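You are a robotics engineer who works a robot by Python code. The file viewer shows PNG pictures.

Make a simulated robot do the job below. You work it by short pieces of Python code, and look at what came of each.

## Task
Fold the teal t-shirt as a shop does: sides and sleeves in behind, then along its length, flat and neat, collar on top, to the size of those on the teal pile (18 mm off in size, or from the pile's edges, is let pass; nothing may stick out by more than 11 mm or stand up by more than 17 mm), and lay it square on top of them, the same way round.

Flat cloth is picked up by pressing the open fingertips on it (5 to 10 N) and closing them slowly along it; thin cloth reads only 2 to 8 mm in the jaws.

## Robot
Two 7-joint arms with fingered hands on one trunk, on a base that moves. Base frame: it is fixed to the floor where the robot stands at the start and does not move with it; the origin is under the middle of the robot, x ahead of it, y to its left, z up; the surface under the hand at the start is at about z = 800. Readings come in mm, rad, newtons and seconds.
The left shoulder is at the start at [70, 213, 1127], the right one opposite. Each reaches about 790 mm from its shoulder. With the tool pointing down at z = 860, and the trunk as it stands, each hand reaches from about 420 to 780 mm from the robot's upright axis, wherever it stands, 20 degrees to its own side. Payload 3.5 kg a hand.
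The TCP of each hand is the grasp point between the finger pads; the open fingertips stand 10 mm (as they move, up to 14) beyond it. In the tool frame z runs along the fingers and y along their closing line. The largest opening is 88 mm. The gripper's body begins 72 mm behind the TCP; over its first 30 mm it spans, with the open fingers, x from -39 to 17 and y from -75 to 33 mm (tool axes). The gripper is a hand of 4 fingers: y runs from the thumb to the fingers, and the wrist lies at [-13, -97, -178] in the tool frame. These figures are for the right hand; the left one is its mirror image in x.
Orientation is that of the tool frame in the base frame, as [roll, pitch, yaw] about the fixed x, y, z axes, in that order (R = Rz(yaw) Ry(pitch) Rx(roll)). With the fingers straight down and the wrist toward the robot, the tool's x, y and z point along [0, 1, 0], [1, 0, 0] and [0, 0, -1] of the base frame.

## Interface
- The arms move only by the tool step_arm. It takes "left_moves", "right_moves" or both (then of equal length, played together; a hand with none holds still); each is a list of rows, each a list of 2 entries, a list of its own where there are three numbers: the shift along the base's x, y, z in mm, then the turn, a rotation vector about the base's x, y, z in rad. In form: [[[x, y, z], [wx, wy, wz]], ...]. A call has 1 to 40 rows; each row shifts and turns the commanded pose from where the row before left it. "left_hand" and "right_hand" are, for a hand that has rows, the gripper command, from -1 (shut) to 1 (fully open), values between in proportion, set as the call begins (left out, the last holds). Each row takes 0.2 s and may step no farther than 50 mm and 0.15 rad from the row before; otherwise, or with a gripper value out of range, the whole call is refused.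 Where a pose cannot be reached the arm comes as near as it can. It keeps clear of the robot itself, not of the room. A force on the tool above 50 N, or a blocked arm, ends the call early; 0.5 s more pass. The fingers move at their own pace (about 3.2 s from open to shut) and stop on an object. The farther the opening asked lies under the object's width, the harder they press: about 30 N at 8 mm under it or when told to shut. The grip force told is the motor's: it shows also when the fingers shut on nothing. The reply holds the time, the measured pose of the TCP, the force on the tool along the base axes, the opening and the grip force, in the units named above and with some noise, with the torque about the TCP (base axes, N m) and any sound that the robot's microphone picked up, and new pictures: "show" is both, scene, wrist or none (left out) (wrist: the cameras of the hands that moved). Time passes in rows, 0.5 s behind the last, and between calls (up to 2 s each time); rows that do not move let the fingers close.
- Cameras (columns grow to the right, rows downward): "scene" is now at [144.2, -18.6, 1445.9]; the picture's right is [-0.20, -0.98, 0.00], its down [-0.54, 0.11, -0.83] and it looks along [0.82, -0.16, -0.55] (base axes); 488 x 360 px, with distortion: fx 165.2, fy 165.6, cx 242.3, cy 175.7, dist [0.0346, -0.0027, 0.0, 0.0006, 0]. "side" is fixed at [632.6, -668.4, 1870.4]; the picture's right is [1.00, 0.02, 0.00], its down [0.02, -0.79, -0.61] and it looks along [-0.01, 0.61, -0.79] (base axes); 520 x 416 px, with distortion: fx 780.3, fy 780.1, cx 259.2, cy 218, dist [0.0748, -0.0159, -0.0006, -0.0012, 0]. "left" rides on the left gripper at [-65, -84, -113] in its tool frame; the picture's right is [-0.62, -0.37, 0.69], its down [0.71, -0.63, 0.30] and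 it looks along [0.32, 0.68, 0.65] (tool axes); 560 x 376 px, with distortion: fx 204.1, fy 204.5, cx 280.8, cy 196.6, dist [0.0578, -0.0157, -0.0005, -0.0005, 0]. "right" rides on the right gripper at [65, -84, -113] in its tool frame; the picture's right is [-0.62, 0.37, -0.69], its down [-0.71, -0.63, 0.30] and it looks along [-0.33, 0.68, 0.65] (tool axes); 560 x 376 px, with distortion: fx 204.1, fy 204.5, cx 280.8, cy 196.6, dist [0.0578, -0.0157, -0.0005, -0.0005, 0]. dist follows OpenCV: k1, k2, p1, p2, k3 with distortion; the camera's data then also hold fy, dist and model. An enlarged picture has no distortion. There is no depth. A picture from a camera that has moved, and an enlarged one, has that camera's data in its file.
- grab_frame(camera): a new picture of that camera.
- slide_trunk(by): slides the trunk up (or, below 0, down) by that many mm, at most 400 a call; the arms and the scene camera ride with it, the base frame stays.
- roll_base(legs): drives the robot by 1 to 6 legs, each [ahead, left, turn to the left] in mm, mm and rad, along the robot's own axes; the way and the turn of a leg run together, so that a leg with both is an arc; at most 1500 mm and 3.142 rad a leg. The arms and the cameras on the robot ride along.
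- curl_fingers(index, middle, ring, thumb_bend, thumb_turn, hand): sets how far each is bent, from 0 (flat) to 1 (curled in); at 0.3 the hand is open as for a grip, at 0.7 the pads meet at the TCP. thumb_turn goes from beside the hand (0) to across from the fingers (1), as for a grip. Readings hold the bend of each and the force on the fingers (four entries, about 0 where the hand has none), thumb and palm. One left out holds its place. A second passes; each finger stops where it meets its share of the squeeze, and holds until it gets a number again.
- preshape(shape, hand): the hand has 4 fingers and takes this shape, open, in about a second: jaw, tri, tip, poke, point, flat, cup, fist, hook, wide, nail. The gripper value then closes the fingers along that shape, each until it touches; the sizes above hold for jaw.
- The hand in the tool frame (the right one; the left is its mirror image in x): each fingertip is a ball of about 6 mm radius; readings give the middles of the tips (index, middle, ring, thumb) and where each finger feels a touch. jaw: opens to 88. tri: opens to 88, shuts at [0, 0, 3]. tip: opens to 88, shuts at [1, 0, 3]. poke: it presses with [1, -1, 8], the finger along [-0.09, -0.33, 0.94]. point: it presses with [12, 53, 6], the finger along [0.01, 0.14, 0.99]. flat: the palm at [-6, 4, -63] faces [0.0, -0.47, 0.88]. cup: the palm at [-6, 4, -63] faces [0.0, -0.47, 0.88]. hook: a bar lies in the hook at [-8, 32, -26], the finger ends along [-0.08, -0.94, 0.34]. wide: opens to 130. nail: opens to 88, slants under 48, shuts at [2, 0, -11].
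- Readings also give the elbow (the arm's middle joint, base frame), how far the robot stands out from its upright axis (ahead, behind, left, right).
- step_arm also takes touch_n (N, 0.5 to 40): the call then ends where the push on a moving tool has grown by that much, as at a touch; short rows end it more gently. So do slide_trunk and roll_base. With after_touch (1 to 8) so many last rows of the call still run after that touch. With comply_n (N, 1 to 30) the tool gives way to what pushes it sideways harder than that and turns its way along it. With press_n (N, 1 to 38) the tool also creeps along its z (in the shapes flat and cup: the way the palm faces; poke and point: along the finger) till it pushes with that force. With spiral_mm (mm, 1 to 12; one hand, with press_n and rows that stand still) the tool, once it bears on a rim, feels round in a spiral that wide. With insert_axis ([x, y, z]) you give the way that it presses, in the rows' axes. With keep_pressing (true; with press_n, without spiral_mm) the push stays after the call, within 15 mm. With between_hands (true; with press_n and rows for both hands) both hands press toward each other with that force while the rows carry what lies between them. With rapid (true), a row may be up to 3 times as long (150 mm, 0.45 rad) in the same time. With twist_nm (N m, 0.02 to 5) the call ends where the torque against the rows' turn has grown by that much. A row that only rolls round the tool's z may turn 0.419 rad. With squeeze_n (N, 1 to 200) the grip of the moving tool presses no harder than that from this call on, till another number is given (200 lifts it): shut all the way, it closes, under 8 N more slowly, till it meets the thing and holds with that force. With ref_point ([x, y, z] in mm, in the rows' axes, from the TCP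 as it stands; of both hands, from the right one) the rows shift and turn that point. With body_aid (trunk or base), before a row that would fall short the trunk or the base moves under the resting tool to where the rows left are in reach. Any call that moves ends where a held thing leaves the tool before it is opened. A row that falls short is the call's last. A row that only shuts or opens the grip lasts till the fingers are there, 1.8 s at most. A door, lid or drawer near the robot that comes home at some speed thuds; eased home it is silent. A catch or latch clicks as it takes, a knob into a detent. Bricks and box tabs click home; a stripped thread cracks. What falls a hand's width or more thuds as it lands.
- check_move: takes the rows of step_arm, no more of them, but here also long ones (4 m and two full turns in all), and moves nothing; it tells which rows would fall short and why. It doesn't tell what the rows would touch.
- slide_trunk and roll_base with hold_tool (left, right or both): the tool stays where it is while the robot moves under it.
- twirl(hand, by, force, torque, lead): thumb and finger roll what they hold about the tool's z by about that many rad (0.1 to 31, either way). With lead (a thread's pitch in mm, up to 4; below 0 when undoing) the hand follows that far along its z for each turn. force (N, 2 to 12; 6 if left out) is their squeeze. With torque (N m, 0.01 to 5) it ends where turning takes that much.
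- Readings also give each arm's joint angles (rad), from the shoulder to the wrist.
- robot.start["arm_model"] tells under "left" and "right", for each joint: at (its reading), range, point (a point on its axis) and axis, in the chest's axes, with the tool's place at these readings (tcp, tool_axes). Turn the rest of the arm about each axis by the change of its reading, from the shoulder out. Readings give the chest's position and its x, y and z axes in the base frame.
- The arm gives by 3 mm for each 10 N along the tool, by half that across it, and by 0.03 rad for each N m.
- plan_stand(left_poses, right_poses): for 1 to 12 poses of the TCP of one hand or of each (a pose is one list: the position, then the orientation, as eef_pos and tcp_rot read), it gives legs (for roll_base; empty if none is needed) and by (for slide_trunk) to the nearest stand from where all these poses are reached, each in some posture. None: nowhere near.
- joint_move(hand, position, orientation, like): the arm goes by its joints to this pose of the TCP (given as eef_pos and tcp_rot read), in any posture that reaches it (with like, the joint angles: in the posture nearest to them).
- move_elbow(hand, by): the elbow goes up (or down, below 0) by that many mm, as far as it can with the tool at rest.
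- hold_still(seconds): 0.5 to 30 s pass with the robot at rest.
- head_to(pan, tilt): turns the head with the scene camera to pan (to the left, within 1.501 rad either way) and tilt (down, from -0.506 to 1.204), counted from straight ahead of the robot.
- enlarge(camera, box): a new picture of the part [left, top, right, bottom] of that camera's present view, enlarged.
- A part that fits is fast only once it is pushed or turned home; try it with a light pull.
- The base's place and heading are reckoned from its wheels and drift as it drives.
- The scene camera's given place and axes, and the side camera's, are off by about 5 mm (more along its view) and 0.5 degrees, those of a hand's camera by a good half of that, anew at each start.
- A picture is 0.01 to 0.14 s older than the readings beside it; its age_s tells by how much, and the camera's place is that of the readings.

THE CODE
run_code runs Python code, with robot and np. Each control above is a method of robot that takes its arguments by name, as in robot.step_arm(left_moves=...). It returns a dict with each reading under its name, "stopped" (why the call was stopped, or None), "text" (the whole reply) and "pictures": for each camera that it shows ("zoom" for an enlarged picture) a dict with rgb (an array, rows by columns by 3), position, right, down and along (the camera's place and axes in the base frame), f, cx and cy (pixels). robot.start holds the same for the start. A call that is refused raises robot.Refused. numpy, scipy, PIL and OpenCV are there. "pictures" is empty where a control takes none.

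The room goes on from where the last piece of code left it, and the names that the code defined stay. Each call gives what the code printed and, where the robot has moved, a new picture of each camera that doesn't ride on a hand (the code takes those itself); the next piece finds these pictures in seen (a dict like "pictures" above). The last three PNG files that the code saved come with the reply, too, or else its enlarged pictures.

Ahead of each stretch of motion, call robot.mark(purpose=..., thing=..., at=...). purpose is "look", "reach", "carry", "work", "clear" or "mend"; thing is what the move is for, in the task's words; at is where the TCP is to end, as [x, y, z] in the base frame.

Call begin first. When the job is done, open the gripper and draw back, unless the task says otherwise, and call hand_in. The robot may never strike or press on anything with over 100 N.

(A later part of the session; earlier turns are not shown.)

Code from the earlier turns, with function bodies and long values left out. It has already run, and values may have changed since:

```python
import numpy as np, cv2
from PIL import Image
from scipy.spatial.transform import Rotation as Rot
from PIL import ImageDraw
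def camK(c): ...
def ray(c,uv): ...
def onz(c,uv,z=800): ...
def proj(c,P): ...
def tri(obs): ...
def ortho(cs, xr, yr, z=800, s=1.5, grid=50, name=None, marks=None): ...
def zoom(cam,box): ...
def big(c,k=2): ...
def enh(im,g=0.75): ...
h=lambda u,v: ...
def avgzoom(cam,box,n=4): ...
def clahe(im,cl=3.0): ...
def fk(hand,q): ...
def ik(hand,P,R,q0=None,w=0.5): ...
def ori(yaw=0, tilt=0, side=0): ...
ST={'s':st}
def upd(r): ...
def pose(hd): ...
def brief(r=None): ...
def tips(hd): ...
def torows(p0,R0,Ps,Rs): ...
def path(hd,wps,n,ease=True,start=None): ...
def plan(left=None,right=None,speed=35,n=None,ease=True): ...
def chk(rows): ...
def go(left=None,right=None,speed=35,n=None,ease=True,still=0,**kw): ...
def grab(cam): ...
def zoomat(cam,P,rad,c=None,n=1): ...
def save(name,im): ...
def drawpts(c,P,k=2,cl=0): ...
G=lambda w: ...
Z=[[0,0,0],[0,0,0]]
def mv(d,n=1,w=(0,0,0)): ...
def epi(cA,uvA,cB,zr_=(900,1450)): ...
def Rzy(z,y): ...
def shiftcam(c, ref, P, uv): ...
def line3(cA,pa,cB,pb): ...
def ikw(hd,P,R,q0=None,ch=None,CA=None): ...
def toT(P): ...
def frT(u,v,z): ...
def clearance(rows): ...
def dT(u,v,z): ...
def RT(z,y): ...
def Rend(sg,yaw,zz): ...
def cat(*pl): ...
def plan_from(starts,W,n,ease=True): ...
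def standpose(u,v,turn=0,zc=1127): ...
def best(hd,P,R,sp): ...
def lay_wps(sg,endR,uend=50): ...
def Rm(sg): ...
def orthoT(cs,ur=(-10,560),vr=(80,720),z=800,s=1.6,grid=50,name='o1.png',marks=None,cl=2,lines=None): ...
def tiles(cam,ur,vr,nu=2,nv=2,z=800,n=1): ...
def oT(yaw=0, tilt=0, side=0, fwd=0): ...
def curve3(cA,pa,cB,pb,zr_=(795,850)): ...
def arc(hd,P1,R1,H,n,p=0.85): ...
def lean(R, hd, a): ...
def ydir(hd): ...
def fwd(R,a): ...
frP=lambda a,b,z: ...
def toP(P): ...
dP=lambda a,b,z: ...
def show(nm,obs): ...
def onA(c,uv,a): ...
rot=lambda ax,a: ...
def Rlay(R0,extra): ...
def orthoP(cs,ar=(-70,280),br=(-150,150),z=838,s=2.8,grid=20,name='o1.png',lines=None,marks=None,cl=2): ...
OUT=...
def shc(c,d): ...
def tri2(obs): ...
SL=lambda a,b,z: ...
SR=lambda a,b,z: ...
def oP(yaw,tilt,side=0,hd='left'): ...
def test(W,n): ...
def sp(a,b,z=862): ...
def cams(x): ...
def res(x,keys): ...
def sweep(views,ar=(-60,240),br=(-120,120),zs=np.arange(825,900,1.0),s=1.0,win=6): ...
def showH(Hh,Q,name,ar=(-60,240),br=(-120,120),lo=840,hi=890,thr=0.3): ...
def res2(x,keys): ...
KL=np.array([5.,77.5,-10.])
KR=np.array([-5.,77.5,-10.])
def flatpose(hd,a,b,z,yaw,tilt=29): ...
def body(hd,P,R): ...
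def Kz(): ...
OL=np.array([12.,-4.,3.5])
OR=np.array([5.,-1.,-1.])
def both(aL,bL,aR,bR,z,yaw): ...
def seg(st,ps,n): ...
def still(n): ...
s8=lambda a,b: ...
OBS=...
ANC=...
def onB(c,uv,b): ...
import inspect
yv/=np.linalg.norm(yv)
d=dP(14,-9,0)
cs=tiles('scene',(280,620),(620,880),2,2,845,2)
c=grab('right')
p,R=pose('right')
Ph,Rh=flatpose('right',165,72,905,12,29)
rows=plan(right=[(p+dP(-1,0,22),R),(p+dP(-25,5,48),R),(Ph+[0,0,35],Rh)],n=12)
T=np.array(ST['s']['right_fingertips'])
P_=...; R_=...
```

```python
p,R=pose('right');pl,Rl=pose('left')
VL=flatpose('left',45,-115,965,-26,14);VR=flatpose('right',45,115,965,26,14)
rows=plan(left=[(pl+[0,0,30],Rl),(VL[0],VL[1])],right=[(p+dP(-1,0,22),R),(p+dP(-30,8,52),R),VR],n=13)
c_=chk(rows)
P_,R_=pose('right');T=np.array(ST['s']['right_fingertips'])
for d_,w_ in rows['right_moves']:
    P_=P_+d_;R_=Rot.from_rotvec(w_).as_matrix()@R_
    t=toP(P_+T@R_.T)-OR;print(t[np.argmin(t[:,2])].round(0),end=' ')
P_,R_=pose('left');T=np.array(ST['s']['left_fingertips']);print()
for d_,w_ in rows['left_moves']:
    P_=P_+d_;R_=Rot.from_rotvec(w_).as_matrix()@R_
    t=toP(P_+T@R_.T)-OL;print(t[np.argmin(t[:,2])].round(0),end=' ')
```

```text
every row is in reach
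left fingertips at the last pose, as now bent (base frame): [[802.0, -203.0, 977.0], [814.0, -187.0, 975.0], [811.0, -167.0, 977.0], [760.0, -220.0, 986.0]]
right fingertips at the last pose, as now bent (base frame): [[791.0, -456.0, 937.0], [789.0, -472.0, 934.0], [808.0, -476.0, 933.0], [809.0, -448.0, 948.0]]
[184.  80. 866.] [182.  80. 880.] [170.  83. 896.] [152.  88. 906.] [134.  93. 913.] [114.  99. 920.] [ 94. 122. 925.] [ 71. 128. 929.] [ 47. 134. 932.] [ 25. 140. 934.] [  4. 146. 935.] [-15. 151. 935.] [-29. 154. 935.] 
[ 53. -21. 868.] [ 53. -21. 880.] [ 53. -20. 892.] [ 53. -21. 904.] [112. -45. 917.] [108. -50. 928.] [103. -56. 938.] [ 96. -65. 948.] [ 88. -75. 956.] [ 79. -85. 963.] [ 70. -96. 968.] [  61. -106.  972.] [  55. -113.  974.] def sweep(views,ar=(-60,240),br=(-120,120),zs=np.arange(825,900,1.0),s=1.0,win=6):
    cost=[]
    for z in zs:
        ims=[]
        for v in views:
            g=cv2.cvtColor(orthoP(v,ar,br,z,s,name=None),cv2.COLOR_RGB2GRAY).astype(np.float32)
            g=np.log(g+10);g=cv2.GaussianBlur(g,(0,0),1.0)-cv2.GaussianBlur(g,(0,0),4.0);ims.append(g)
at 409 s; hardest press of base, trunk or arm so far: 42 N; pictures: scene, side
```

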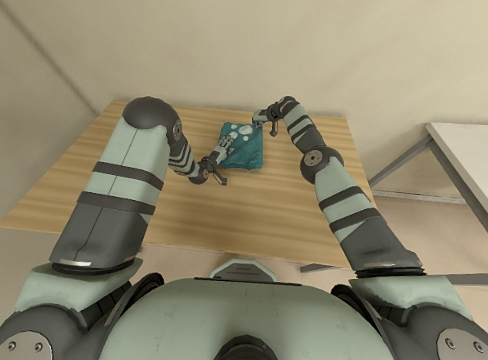

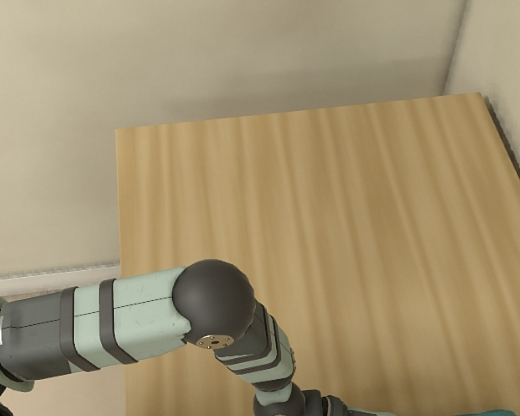

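```python
robot.mark(purpose='clear',thing='teal t-shirt',at=VR[0].round().tolist())
r=upd(robot.step_arm(**rows))
r=upd(robot.preshape(shape='flat',hand='right'))
brief()
cs=tiles('scene',(280,620),(620,880),2,2,845,3); orthoP(cs,z=858,name='o1.png',lines=OUT)
cB=grab('left');cC=grab('right')
Image.fromarray(clahe(cB['rgb'],2)).resize((1120,752),Image.BICUBIC).save('o2.png')
Image.fromarray(clahe(cC['rgb'],2)).resize((1120,752),Image.BICUBIC).save('o3.png')
print({k:v for k,v in OBS.items()}); print(ANC)
```

```text
left [ 731.7 -178.2  937.3] z [ 0.23 -0.05 -0.97] y [ 0.95 -0.2   0.24] F [0.0, 0.2, 0.5] w 0.0 gf 0.1 ff [0.0, 0.0, 0.0, 0.0, 0.0, 0.0] q [2.539, -0.045, -0.349, 2.1, -0.731, 0.297, -0.559]
right [ 792.9 -458.9  934.9] z [ 0.18  0.16 -0.97] y [0.74 0.63 0.24] F [0.3, 0.0, 0.5] w 80.6 gf 0.0 ff [0.0, 0.1, 0.0, 0.0, 0.1, 0.0] q [2.117, 0.771, 1.038, 2.136, 0.649, 0.415, -0.782]
t 412.6 base [267.8, -483.5, 0.242] chest [268.3, -483.2, 1096.3]
{'small dot': {'S': (np.float64(245.34282565107245), np.float64(137.85822807936557)), 'L': (262.75, 159.25), 'R': (324.25, 210.25)}, 'far dot': {'S': (np.float64(233.30389956357715), np.float64(126.41014164412931)), 'L': (187.25, 216.25), 'R': (339.25, 162.75)}, 'hem R': {'S': (np.float64(260.46320150888533), np.float64(168.9010835571474)), 'L': (516.25, 51.75), 'R': (180.25, 341.75)}, 'hem L': {'S': (np.float64(217.27235992567753), np.float64(165.38709942463854)), 'L': (364.25, 329.75), 'R': (65.75, 64.25)}, 'collar L': {'S': (np.float64(222.2151437524425), np.float64(164.9455418989673)), 'L': (383.25, 282.25), 'R': (77.75, 73.25)}, 'collar R kink': {'S': (np.float64(249.48032624531703), np.float64(161.23145449071723)), 'L': (439.25, 88.75), 'R': (196.25, 236.25)}, 'shoulder L': {'S': (np.float64(214.93044053873626), np.float64(157.97702387716328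)), 'L': (301.25, 320.75)}, 'shoulder R': {'S': (np.float64(258.5754126010852), np.float64(161.35477000541857)), 'L': (459.75, 56.25), 'R': (238.75, 305.75)}, 'pile low hem L': {'S': (np.float64(213.58145459313636), np.float64(164.41321639584513)), 'L': (335.75, 369.75)}, 'pile top Ltip': {'S': (np.float64(226.74568196723723), np.float64(167.85680911656945)), 'L': (410.75, 280.25), 'R': (77.75, 131.25)}, 'pile low Ltip': {'S': (np.float64(224.52089952470646), np.float64(169.0584290512947)), 'L': (402.75, 308.75), 'R': (74.75, 141.75)}, 'pile low Rtip': {'S': (np.float64(249.22079311255274), np.float64(170.4208427750897)), 'L': (478.75, 160.25), 'R': (140.75, 290.25)}}
{'pile low hem L': (8, -110, 801), 'pile top Ltip': (-25, -51, 826), 'pile low Ltip': (-15, -61, 803), 'pile low Rtip': (-20, 46, 806)}
at 413 s; hardest press of base, trunk or arm so far: 42 N; pictures: scene, side, o1.png, o2.png, o3.png
```

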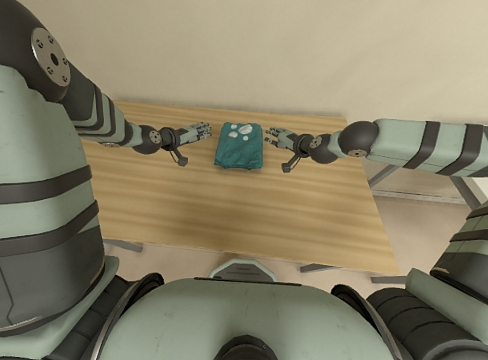

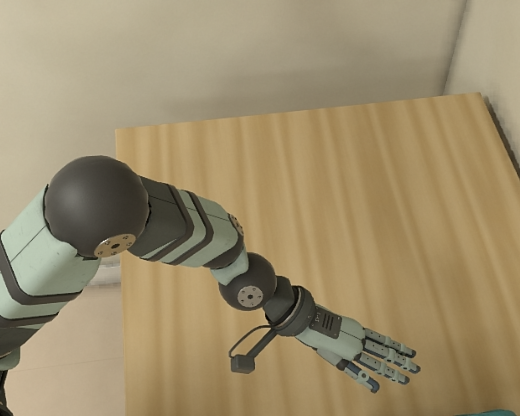

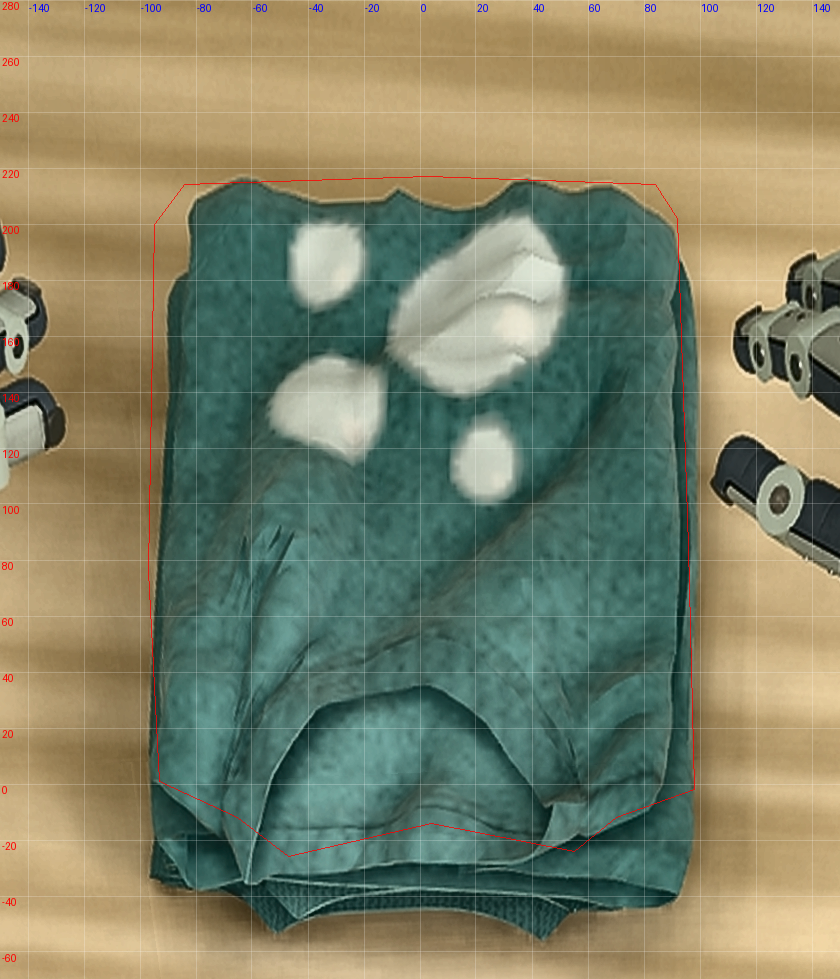

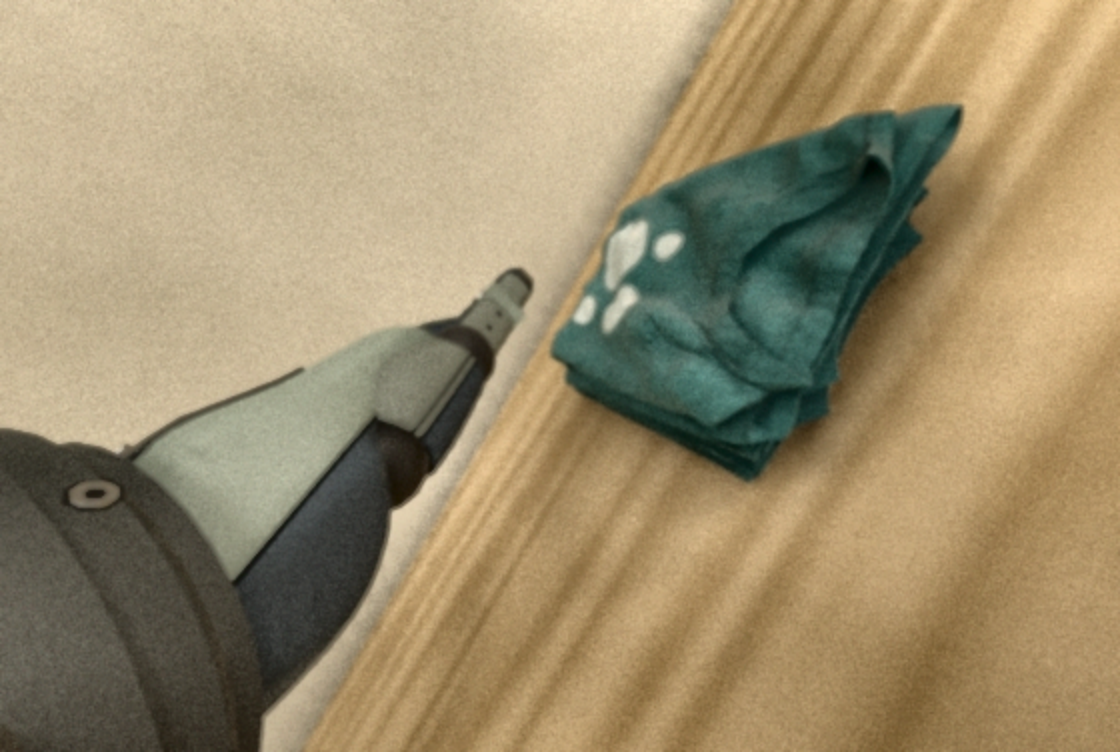

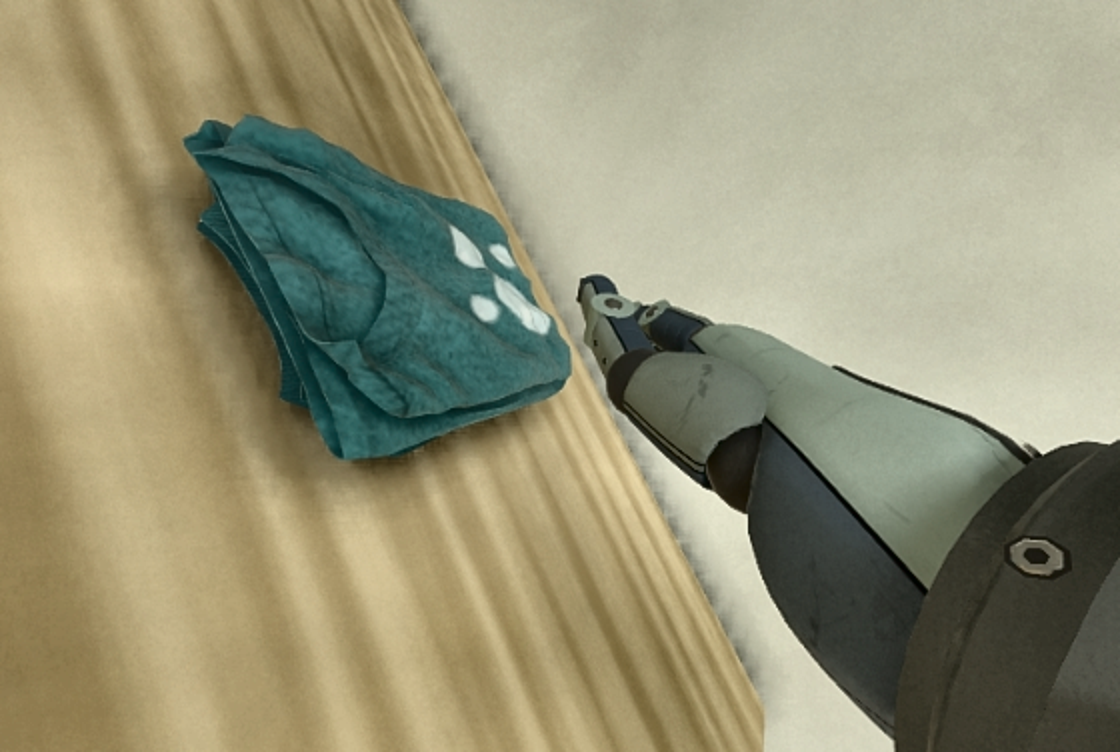

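```python
def avggrab(cam,n=6):
    zs=[grab(cam) for _ in range(n)]
    c=dict(zs[-1]); c['rgb']=np.mean([z['rgb'].astype(float) for z in zs],0).round().astype(np.uint8);return c
cB=avggrab('left');cC=avggrab('right');cS0=cs[0]
def crop(c,box,s,name,pts=None):
    im=Image.fromarray(clahe(c['rgb'],2)).crop(box).resize(((box[2]-box[0])*s,(box[3]-box[1])*s),Image.BICUBIC);D=ImageDraw.Draw(im,'RGBA')
    for x in range((box[0]//20+1)*20,box[2],20):
        D.line([((x-box[0]+.5)*s,0),((x-box[0]+.5)*s,im.size[1])],fill=(255,255,255,45));D.text(((x-box[0])*s,2),str(x),fill=(255,0,0,255))
    for y in range((box[1]//20+1)*20,box[3],20):
        D.line([(0,(y-box[1]+.5)*s),(im.size[0],(y-box[1]+.5)*s)],fill=(255,255,255,45));D.text((2,(y-box[1])*s),str(y),fill=(255,0,0,255))
    for p_ in (pts if pts is not None else []):
        x=(p_[0]-box[0]+.5)*s;y=(p_[1]-box[1]+.5)*s;D.ellipse([x-3,y-3,x+3,y+3],outline=(255,0,0,255))
    im.save(name)
A=[frP(*v) for v in ANC.values()]
crop(cB,(265,40,495,250),5,'o1.png',proj(shc(cB,OL),A))
crop(cC,(80,45,300,245),5,'o2.png',proj(shc(cC,OR),A))
print(proj(shc(cB,OL),A),proj(shc(cC,OR),A))
```

```text
[[374.74831735 241.62200318]
 [415.85808525 192.11667513]
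 [412.16902174 208.46835057]
 [460.52203748 120.0244557 ]] [[106.77424173  85.17232832]
 [102.75822536 107.37535662]
 [102.28692913 114.93857323]
 [141.8911812  198.13152474]]
at 413 s; hardest press of base, trunk or arm so far: 42 N; pictures: o1.png, o2.png
```

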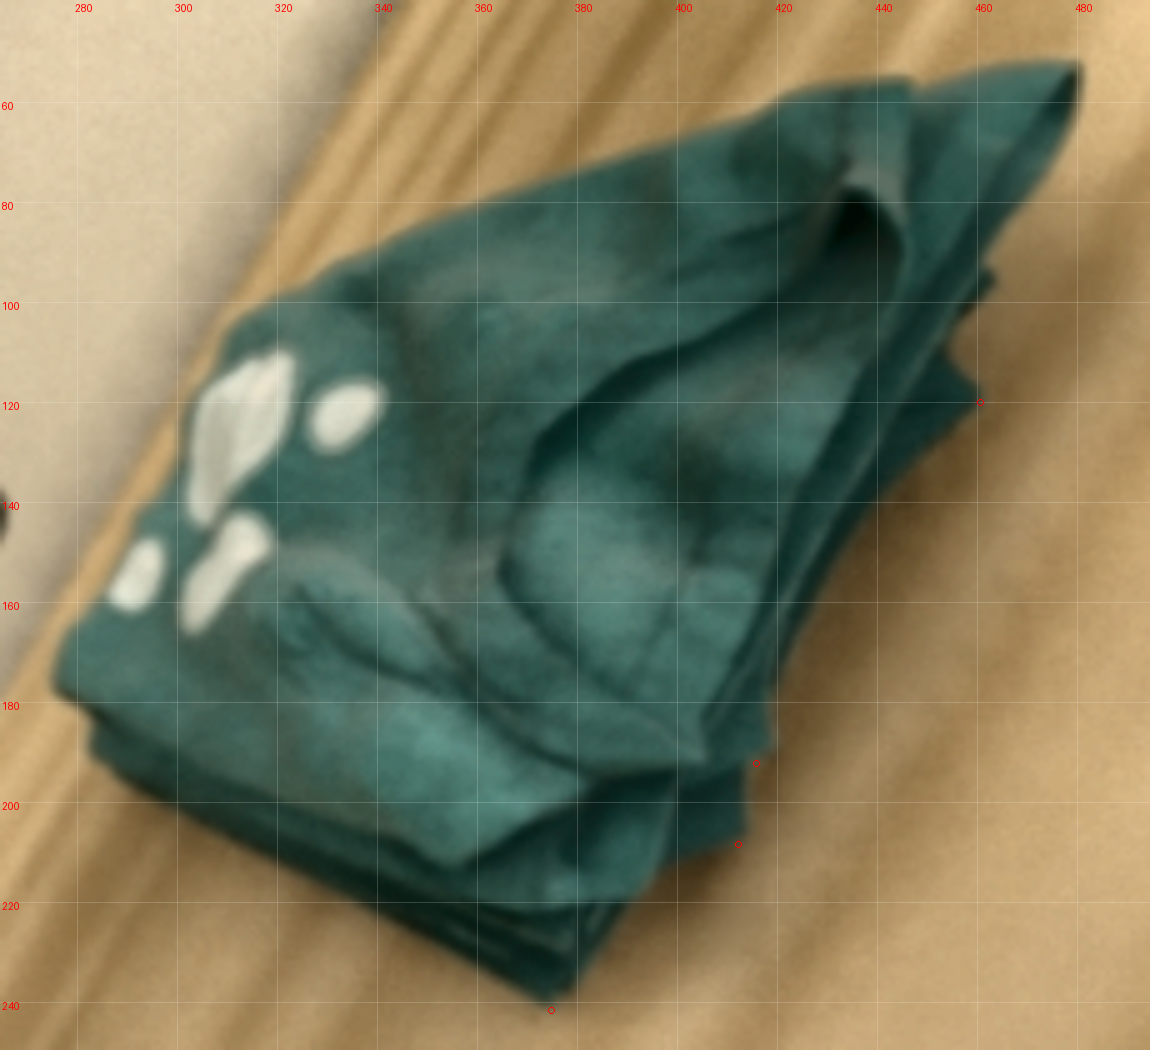

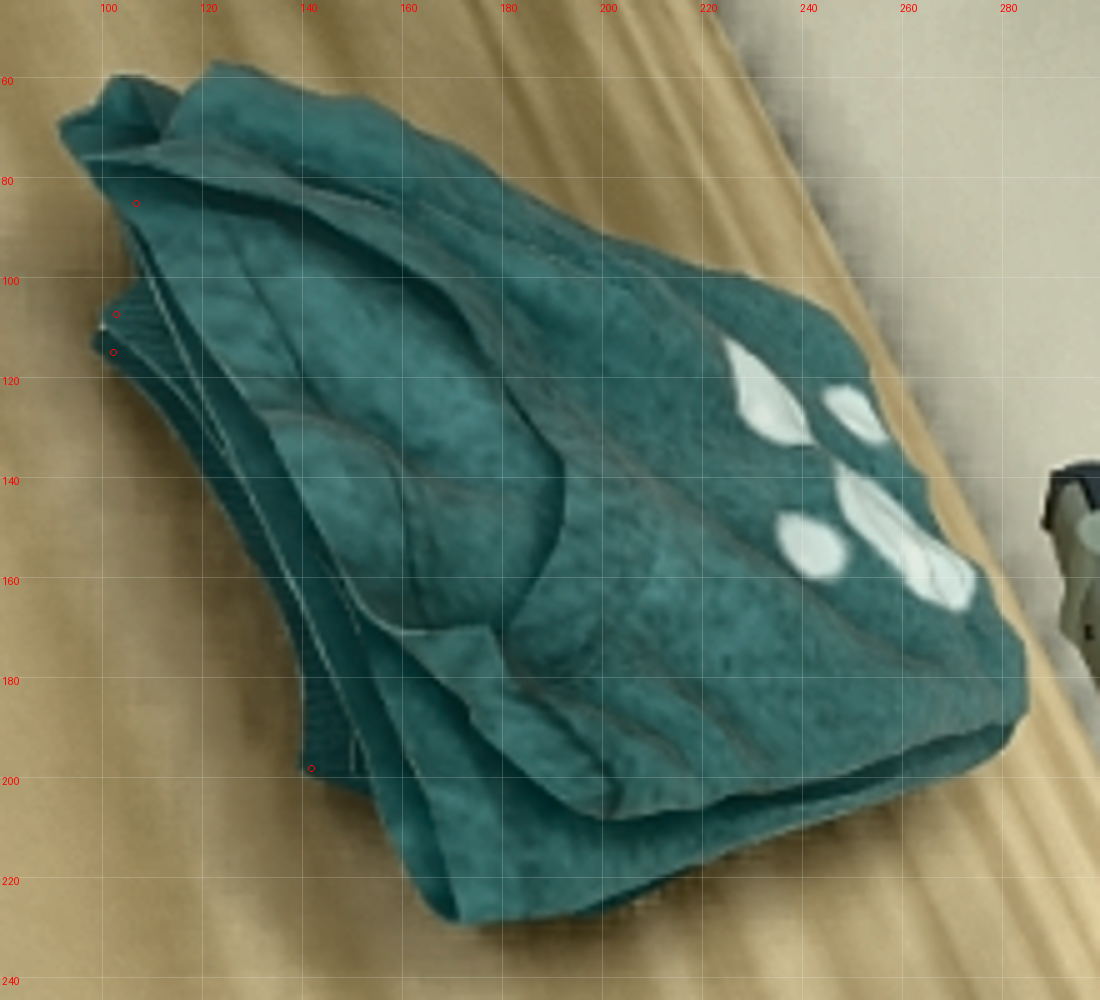

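```python
from scipy.optimize import least_squares
OBS={'small dot':{'S':s8(23.5+90.5,23) ,'L':(333.6,122.8),'R':(241.8,153.6)},
 'far dot':{'S':s8(186,-34),'L':(291.6,154.6),'R':(250.4,127.2)},
 'hem R':{'S':s8(-40,92),'L':(480,53),'R':(171,228)},
 'collar L':{'S':s8(-35.5,-62),'L':(405.5,192.5),'R':(96,76.5)},
 'collar R kink':{'S':s8(-7,45),'L':(432,76),'R':(177.5,170)},
 'shoulder L':{'S':s8(1,-95),'L':(355,213),'R':(122.5,57)},
 'shoulder R':{'S':s8(-6,85),'L':(446.5,55),'R':(202,208)},
 'hem L':{'S':s8(-37,-79),'L':(397,211),'R':(91.5,70)},
 'pile low hem L':{'S':s8(-34,-96),'L':(374.5,240.5)},
 'pile top Ltip':{'S':s8(-48,-44),'L':(419,190),'R':(99.5,110.5)},
 'pile low Ltip':{'S':s8(-53,-51),'L':(413.5,207),'R':(98.5,115)},
 'pile low Rtip':{'S':s8(-55.5,44),'L':(461,119),'R':(139.5,198.5)}}
keys=[k for k in OBS if k not in('hem L','shoulder L')]
sol=least_squares(res2,np.r_[OL,OR],args=(keys,),loss='soft_l1');print(sol.x.round(1));cm=cams(sol.x)
for k in OBS:
    X,e=tri2([(cm[n],p) for n,p in OBS[k].items()]);print(k,toP(X).round(1),np.round([np.linalg.norm(x) for x in e],1))
Hh,Q=sweep([cs,cm['L'],cm['R']]);showH(Hh,Q,'o1.png')
Hh2,Q2=sweep([cs,cm['R']]);showH(Hh2,Q2,'o2.png',thr=0.4)
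```

```text
[ 9.7 -3.5  6.5  2.3  0.2 -0.7]
small dot [109.7  23.  863.4] [0.8 0.3 0.6]
far dot [178.  -33.  865.8] [0.6 1.9 1.4]
hem R [-25.8  93.3 838.5] [0.9 0.5 0.9]
collar L [-30.9 -63.9 850.9] [0.8 1.1 0.7]
collar R kink [-14.7  46.2 869. ] [1.6 0.7 1.4]
shoulder L [  2.  -96.5 857. ] [1.2 0.8 0.6]
shoulder R [ -3.8  86.3 856.9] [1.5 3.5 4.7]
hem L [-26.4 -81.2 842.8] [1.1 1.1 0.7]
pile low hem L [   7.  -109.9  802.5] [0.8 0.8]
pile top Ltip [-25.1 -49.1 824.1] [0.6 0.1 0.5]
pile low Ltip [-15.9 -60.4 803.7] [0.6 0.5 0.6]
pile low Rtip [-19.4  44.8 805.4] [0.3 0.3 0.2]
at 413 s; hardest press of base, trunk or arm so far: 42 N; pictures: o1.png, o2.png
```

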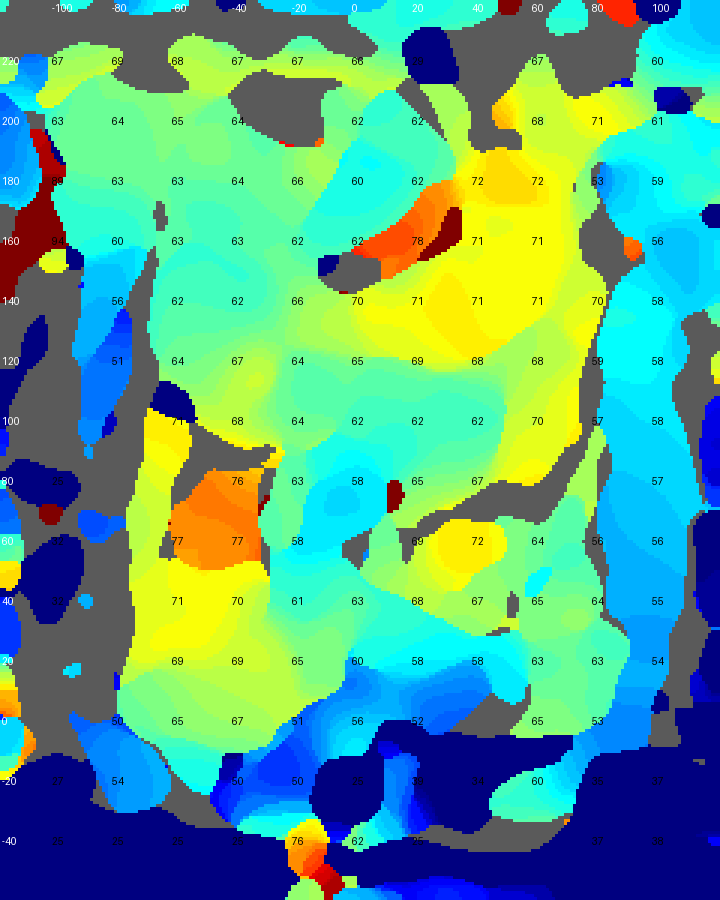

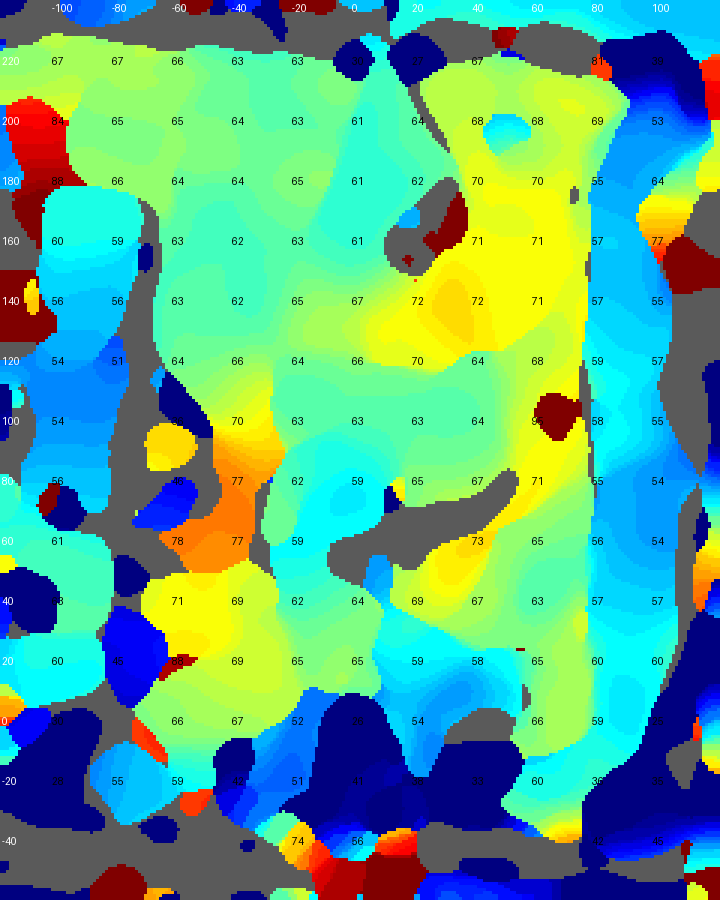

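```python
def zoomto(cam,c0,d,pts,n=4):
    uv=proj(shc(c0,d),pts);H,W=c0['rgb'].shape[:2]
    lo=uv.min(0);hi=uv.max(0);m=(lo+hi)/2
    hh=max((hi-lo)[1]/2,(hi-lo)[0]/2*H/W,H/12);hw=hh*W/H
    x=np.clip(m[0],hw,W-hw);y=np.clip(m[1],hh,H-hh)
    return shc(avgzoom(cam,[x-hw,y-hh,x+hw,y+hh],n),d)
box=[frP(a,b,868) for a in (0,130) for b in (-100,0)]
zL=zoomto('left',cB,sol.x[:3],box);zR=zoomto('right',cC,sol.x[3:],box);zS=zoomto('scene',cS0,np.zeros(3),box)
Image.fromarray(np.hstack([clahe(zL['rgb'],2),clahe(zR['rgb'],2)])).resize((1680,564),Image.BICUBIC).save('o1.png')
ims=[clahe(orthoP(v,(-10,140),(-105,10),874,4,name=None),3) for v in (zL,zS,zR)]
Image.fromarray(np.hstack(ims)).save('o2.png')
H3,Q3=sweep([zS,zL,zR],ar=(-10,140),br=(-105,10),zs=np.arange(845,890,1.0),s=2.0,win=7)
im=cv2.applyColorMap(np.clip((H3-845)/45*255,0,255).astype(np.uint8),cv2.COLORMAP_JET)[...,::-1].copy();im[Q3<0.3]=90
I=Image.fromarray(im).resize((im.shape[1]*3,im.shape[0]*3),Image.NEAREST);D=ImageDraw.Draw(I)
for a in range(0,131,10):
    for b in range(-100,1,10):
        i,j=(140-a)*2,(b+105)*2
        if Q3[i,j]>.3:D.text((j*3-8,i*3-5),str(int(H3[i,j]-800)),fill=(0,0,0))
    D.text((0,(140-a)*6-5),str(a),fill=(255,255,255))
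for b in range(-100,1,10):D.text(((b+105)*6-8,2),str(b),fill=(255,255,255))
I.save('o3.png')
```

```text
at 413 s; hardest press of base, trunk or arm so far: 42 N; pictures: o1.png, o2.png, o3.png
```

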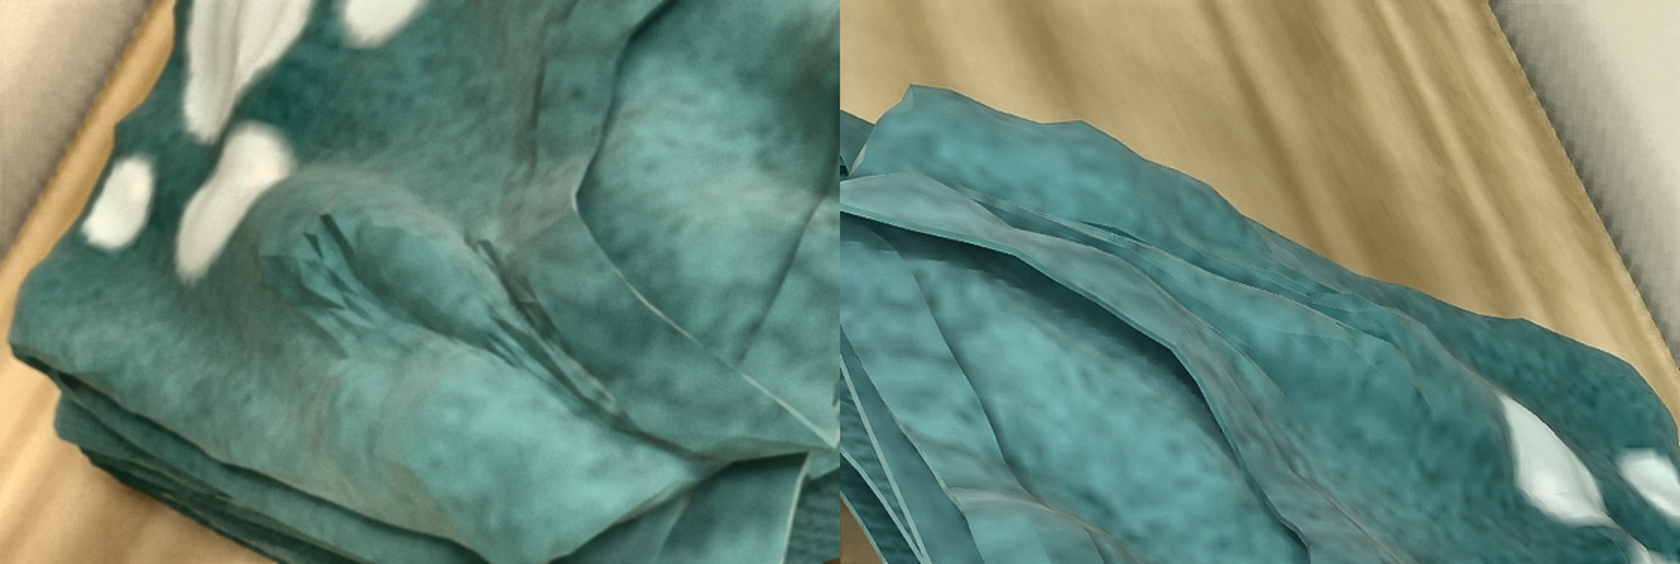

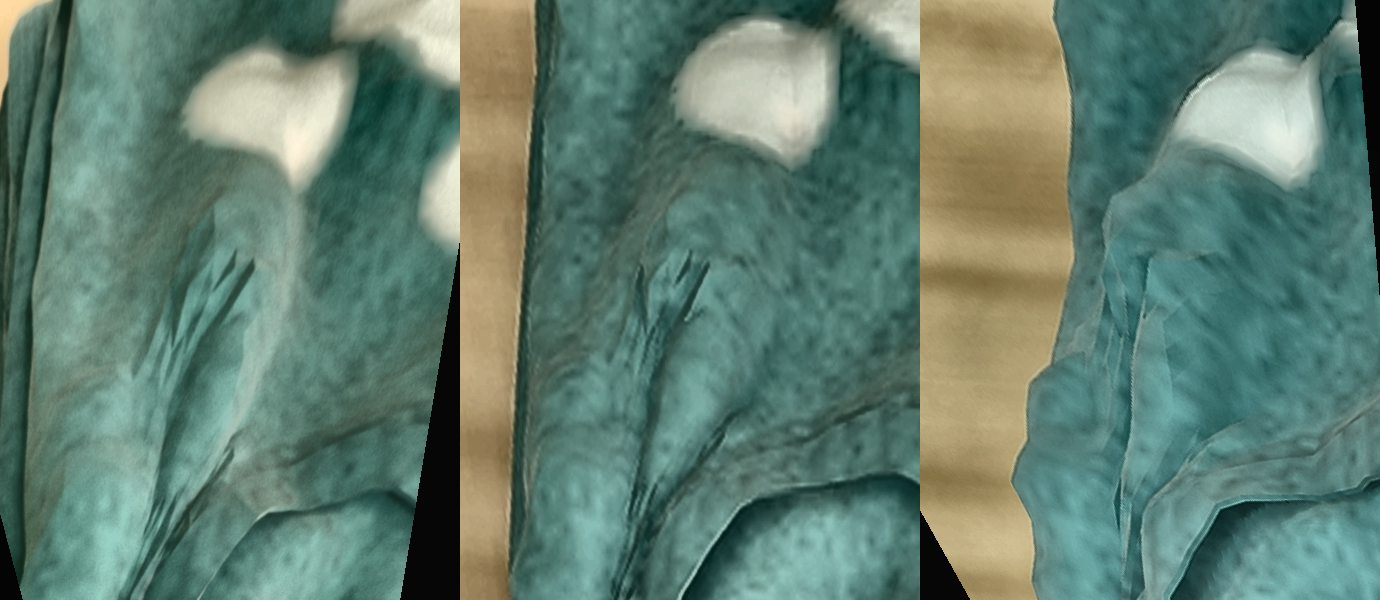

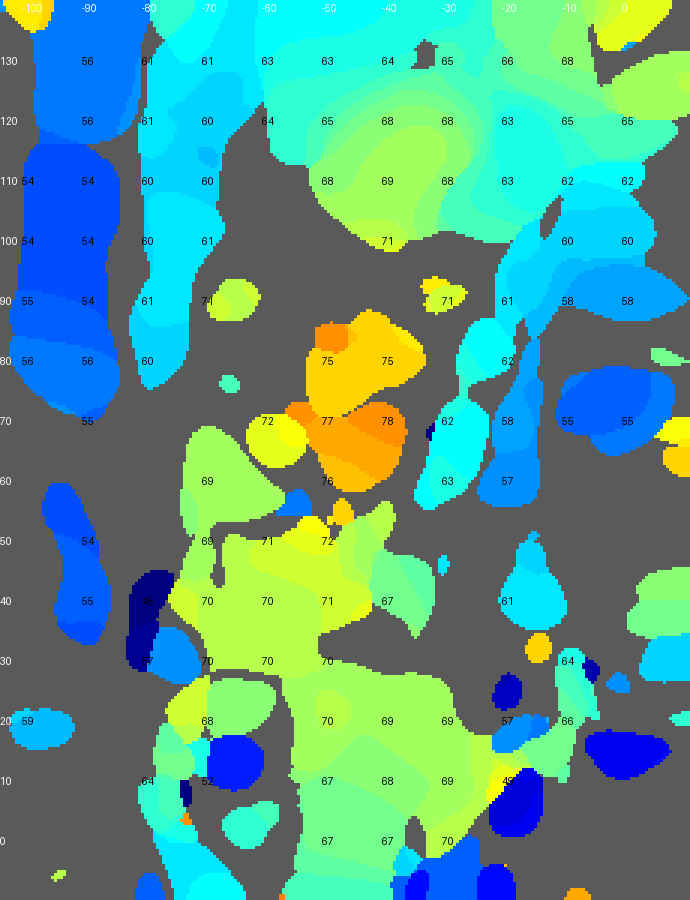

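```python
L1=flatpose('left',165,-52,856,-30,23);R1=flatpose('right',148,58,856,25,24)
L2=flatpose('left',80,-42,856,-35,27);R2=flatpose('right',70,62,856,25,25)
T={hd:np.array(ST['s'][hd+'_fingertips']) for hd in ('left','right')}
for nm,hd,(P_,R_) in (('L1','left',L1),('R1','right',R1),('L2','left',L2),('R2','right',R2)):
    print(nm,body(hd,P_,R_));print('   tips',(toP(P_+T[hd]@R_.T)-(OL if hd=='left' else OR)).round().tolist())
up=lambda X,h:(X[0]+[0,0,h],X[1])
rows=plan(left=[up(L1,45),up(L1,3)],right=[up(R1,45),up(R1,3)],n=11)
chk(rows)
for hd,K,O in (('left',KL,OL),('right',KR,OR)):
    P_,R_=pose(hd)
    for d_,w_ in rows[hd+'_moves']:
        P_=P_+d_;R_=Rot.from_rotvec(w_).as_matrix()@R_
        print((toP(P_+R_@K)-O).round().tolist(),body(hd,P_,R_)['cam'],end=' | ')
    print()
```

```text
L1 {'cam': [-34.0, -86.0, 888.0], 'palm': [89.0, -97.0, 876.0], 'thumb': [108.0, -35.0, 869.0], 'wrist': [-27.0, -172.0, 942.0]}
   tips [[157.0, -41.0, 864.0], [173.0, -50.0, 867.0], [177.0, -71.0, 869.0], [113.0, -37.0, 871.0]]
R1 {'cam': [-53.0, 75.0, 884.0], 'palm': [68.0, 96.0, 875.0], 'thumb': [93.0, 36.0, 868.0], 'wrist': [-55.0, 161.0, 939.0]}
   tips [[138.0, 45.0, 862.0], [156.0, 59.0, 863.0], [155.0, 80.0, 859.0], [92.0, 38.0, 867.0]]
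L2 {'cam': [-116.0, -94.0, 874.0], 'palm': [7.0, -94.0, 870.0], 'thumb': [21.0, -31.0, 866.0], 'wrist': [-105.0, -181.0, 926.0]}
   tips [[70.0, -32.0, 864.0], [88.0, -40.0, 867.0], [93.0, -60.0, 869.0], [26.0, -33.0, 869.0]]
R2 {'cam': [-132.0, 79.0, 881.0], 'palm': [-10.0, 101.0, 873.0], 'thumb': [14.0, 40.0, 868.0], 'wrist': [-134.0, 166.0, 935.0]}
   tips [[60.0, 49.0, 862.0], [78.0, 63.0, 863.0], [77.0, 84.0, 859.0], [14.0, 42.0, 866.0]]
every row is in reach
left fingertips at the last pose, as now bent (base frame): [[930.0, -232.0, 870.0], [944.0, -219.0, 873.0], [942.0, -198.0, 875.0], [888.0, -246.0, 877.0]]
right fingertips at the last pose, as now bent (base frame): [[927.0, -325.0, 864.0], [948.0, -335.0, 864.0], [952.0, -355.0, 861.0], [881.0, -330.0, 868.0]]
[61.0, -107.0, 962.0] [-134.0, -125.0, 1021.0] | [81.0, -97.0, 960.0] [-115.0, -116.0, 1017.0] | [102.0, -86.0, 956.0] [-94.0, -107.0, 1009.0] | [123.0, -75.0, 950.0] [-74.0, -99.0, 999.0] | [141.0, -66.0, 940.0] [-56.0, -92.0, 985.0] | [155.0, -58.0, 928.0] [-43.0, -87.0, 969.0] | [163.0, -54.0, 916.0] [-36.0, -85.0, 952.0] | [165.0, -52.0, 903.0] [-33.0, -86.0, 935.0] | [165.0, -52.0, 888.0] [-34.0, -86.0, 920.0] | [165.0, -52.0, 872.0] [-34.0, -86.0, 904.0] | [165.0, -52.0, 859.0] [-34.0, -86.0, 891.0] | 
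[57.0, 107.0, 963.0] [-137.0, 125.0, 1022.0] | [74.0, 98.0, 961.0] [-121.0, 115.0, 1016.0] | [93.0, 88.0, 956.0] [-103.0, 105.0, 1008.0] | [112.0, 78.0, 948.0] [-86.0, 95.0, 996.0] | [128.0, 69.0, 938.0] [-71.0, 86.0, 981.0] | [139.0, 63.0, 927.0] [-60.0, 80.0, 965.0] | [146.0, 59.0, 914.0] [-54.0, 76.0, 947.0] | [148.0, 58.0, 902.0] [-53.0, 75.0, 930.0] | [148.0, 58.0, 886.0] [-53.0, 75.0, 915.0] | [148.0, 58.0, 871.0] [-53.0, 75.0, 899.0] | [148.0, 58.0, 859.0] [-53.0, 75.0, 887.0] |
at 413 s; hardest press of base, trunk or arm so far: 42 N; pictures: scene, side
```

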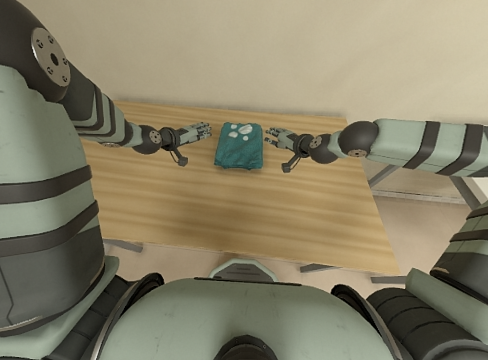

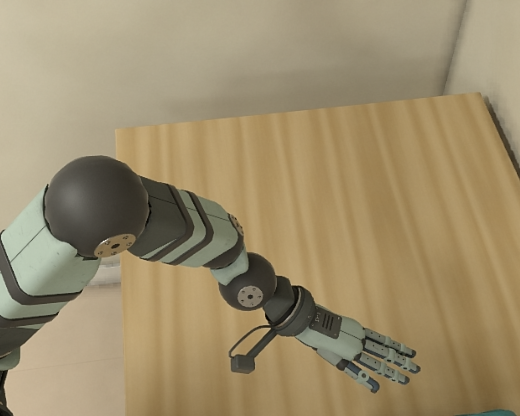

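```python
rows=plan(left=[up(L1,45),up(L1,-4)],right=[up(R1,45),up(R1,-1)],n=12)
robot.mark(purpose='reach',thing='teal t-shirt, smooth the chest',at=R1[0].round().tolist())
r=upd(robot.step_arm(**rows))
brief();print(Kz())
cs=tiles('scene',(280,620),(620,880),2,2,845,2); orthoP(cs,z=858,name='o1.png',lines=OUT)
```

```text
left [ 868.9 -205.5  816.1] z [ 0.37 -0.11 -0.92] y [ 0.89 -0.25  0.39] F [0.2, -0.2, 1.1] w 0.0 gf 0.0 ff [0.0, 0.0, 0.0, 0.0, 0.1, 0.1] q [1.946, -0.019, -0.173, 1.436, -0.641, 0.449, -0.452]
right [ 884.9 -373.5  812.9] z [ 0.32  0.26 -0.91] y [0.71 0.57 0.41] F [0.0, -0.1, 0.5] w 0.0 gf 0.1 ff [0.0, 0.1, 0.1, 0.1, 0.0, 0.1] q [1.66, 0.457, 0.937, 1.595, 0.058, 0.555, -1.129]
t 416.1 base [267.8, -483.5, 0.242] chest [269.4, -482.8, 1095.8]
[[165.2, -52.9, 851.9], [148.2, 58.3, 854.7]]
at 416 s; hardest press of base, trunk or arm so far: 42 N; pictures: scene, side, o1.png
```

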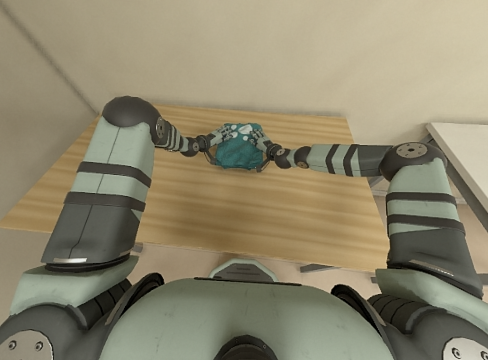

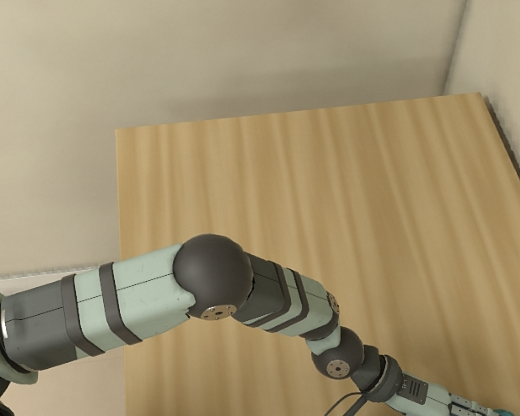

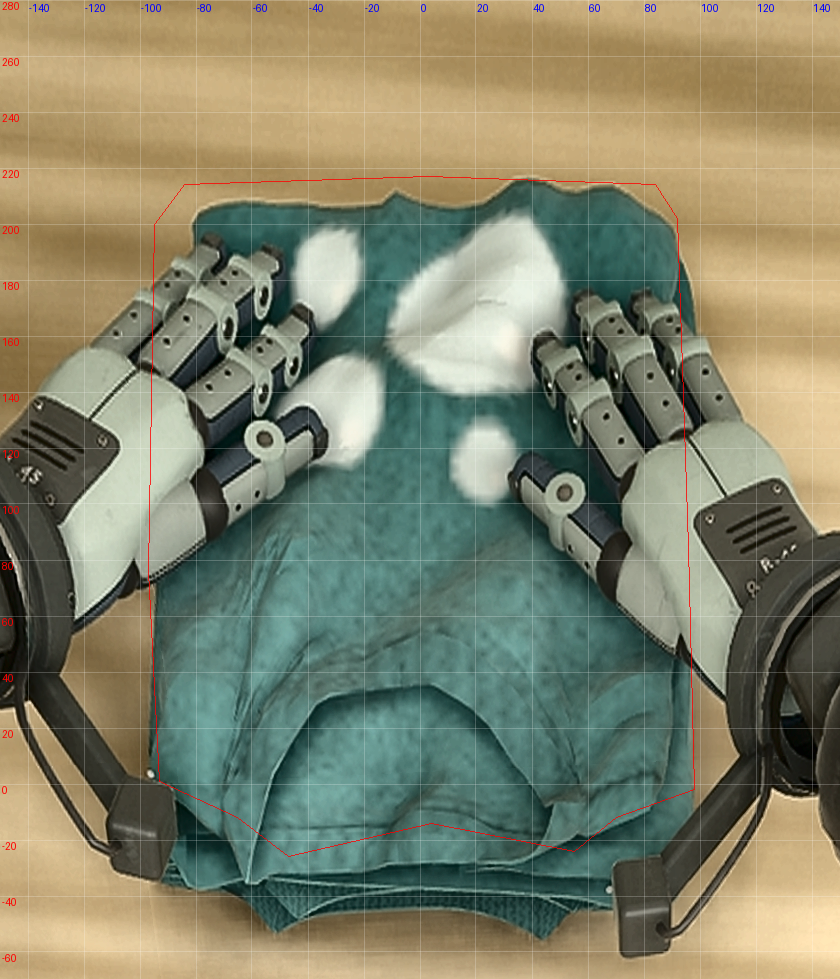

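```python
robot.mark(purpose='work',thing='teal t-shirt, smooth the chest outward',at=(pose('right')[0]+dP(0,8,-5)).round().tolist())
rows={'left_moves':mv([0,0,-2.5],2)+mv(dP(2,-5,0),5)+[Z],'right_moves':mv([0,0,-5],2)+mv(dP(0,8,0),5)+[Z]}
r=upd(robot.step_arm(**rows,touch_n=12))
brief();print(Kz())
cs=tiles('scene',(280,620),(620,880),2,2,845,2); orthoP(cs,z=858,name='o1.png',lines=OUT)
c=grab('right');Image.fromarray(clahe(c['rgb'],2)).resize((1120,752),Image.BICUBIC).save('o2.png')
```

```text
left [ 869.3 -200.1  813.5] z [ 0.37 -0.11 -0.92] y [ 0.89 -0.25  0.39] F [-0.3, -0.7, 1.4] w 0.0 gf 0.1 ff [0.0, 0.0, 0.0, 0.0, 0.0, 0.0] q [1.932, -0.009, -0.18, 1.419, -0.653, 0.442, -0.457]
right [ 886.5 -381.8  807.7] z [ 0.32  0.26 -0.91] y [0.71 0.57 0.41] F [0.0, 0.2, 0.8] w 0.0 gf 0.0 ff [0.0, 0.0, 0.0, 0.0, 0.0, 0.0] q [1.656, 0.473, 0.918, 1.597, 0.028, 0.548, -1.145]
t 418.1 base [267.8, -483.6, 0.242] chest [269.4, -482.9, 1095.8]
[[166.8, -58.0, 849.3], [147.8, 66.7, 849.5]]
at 418 s; hardest press of base, trunk or arm so far: 42 N; pictures: scene, side, o1.png, o2.png
```

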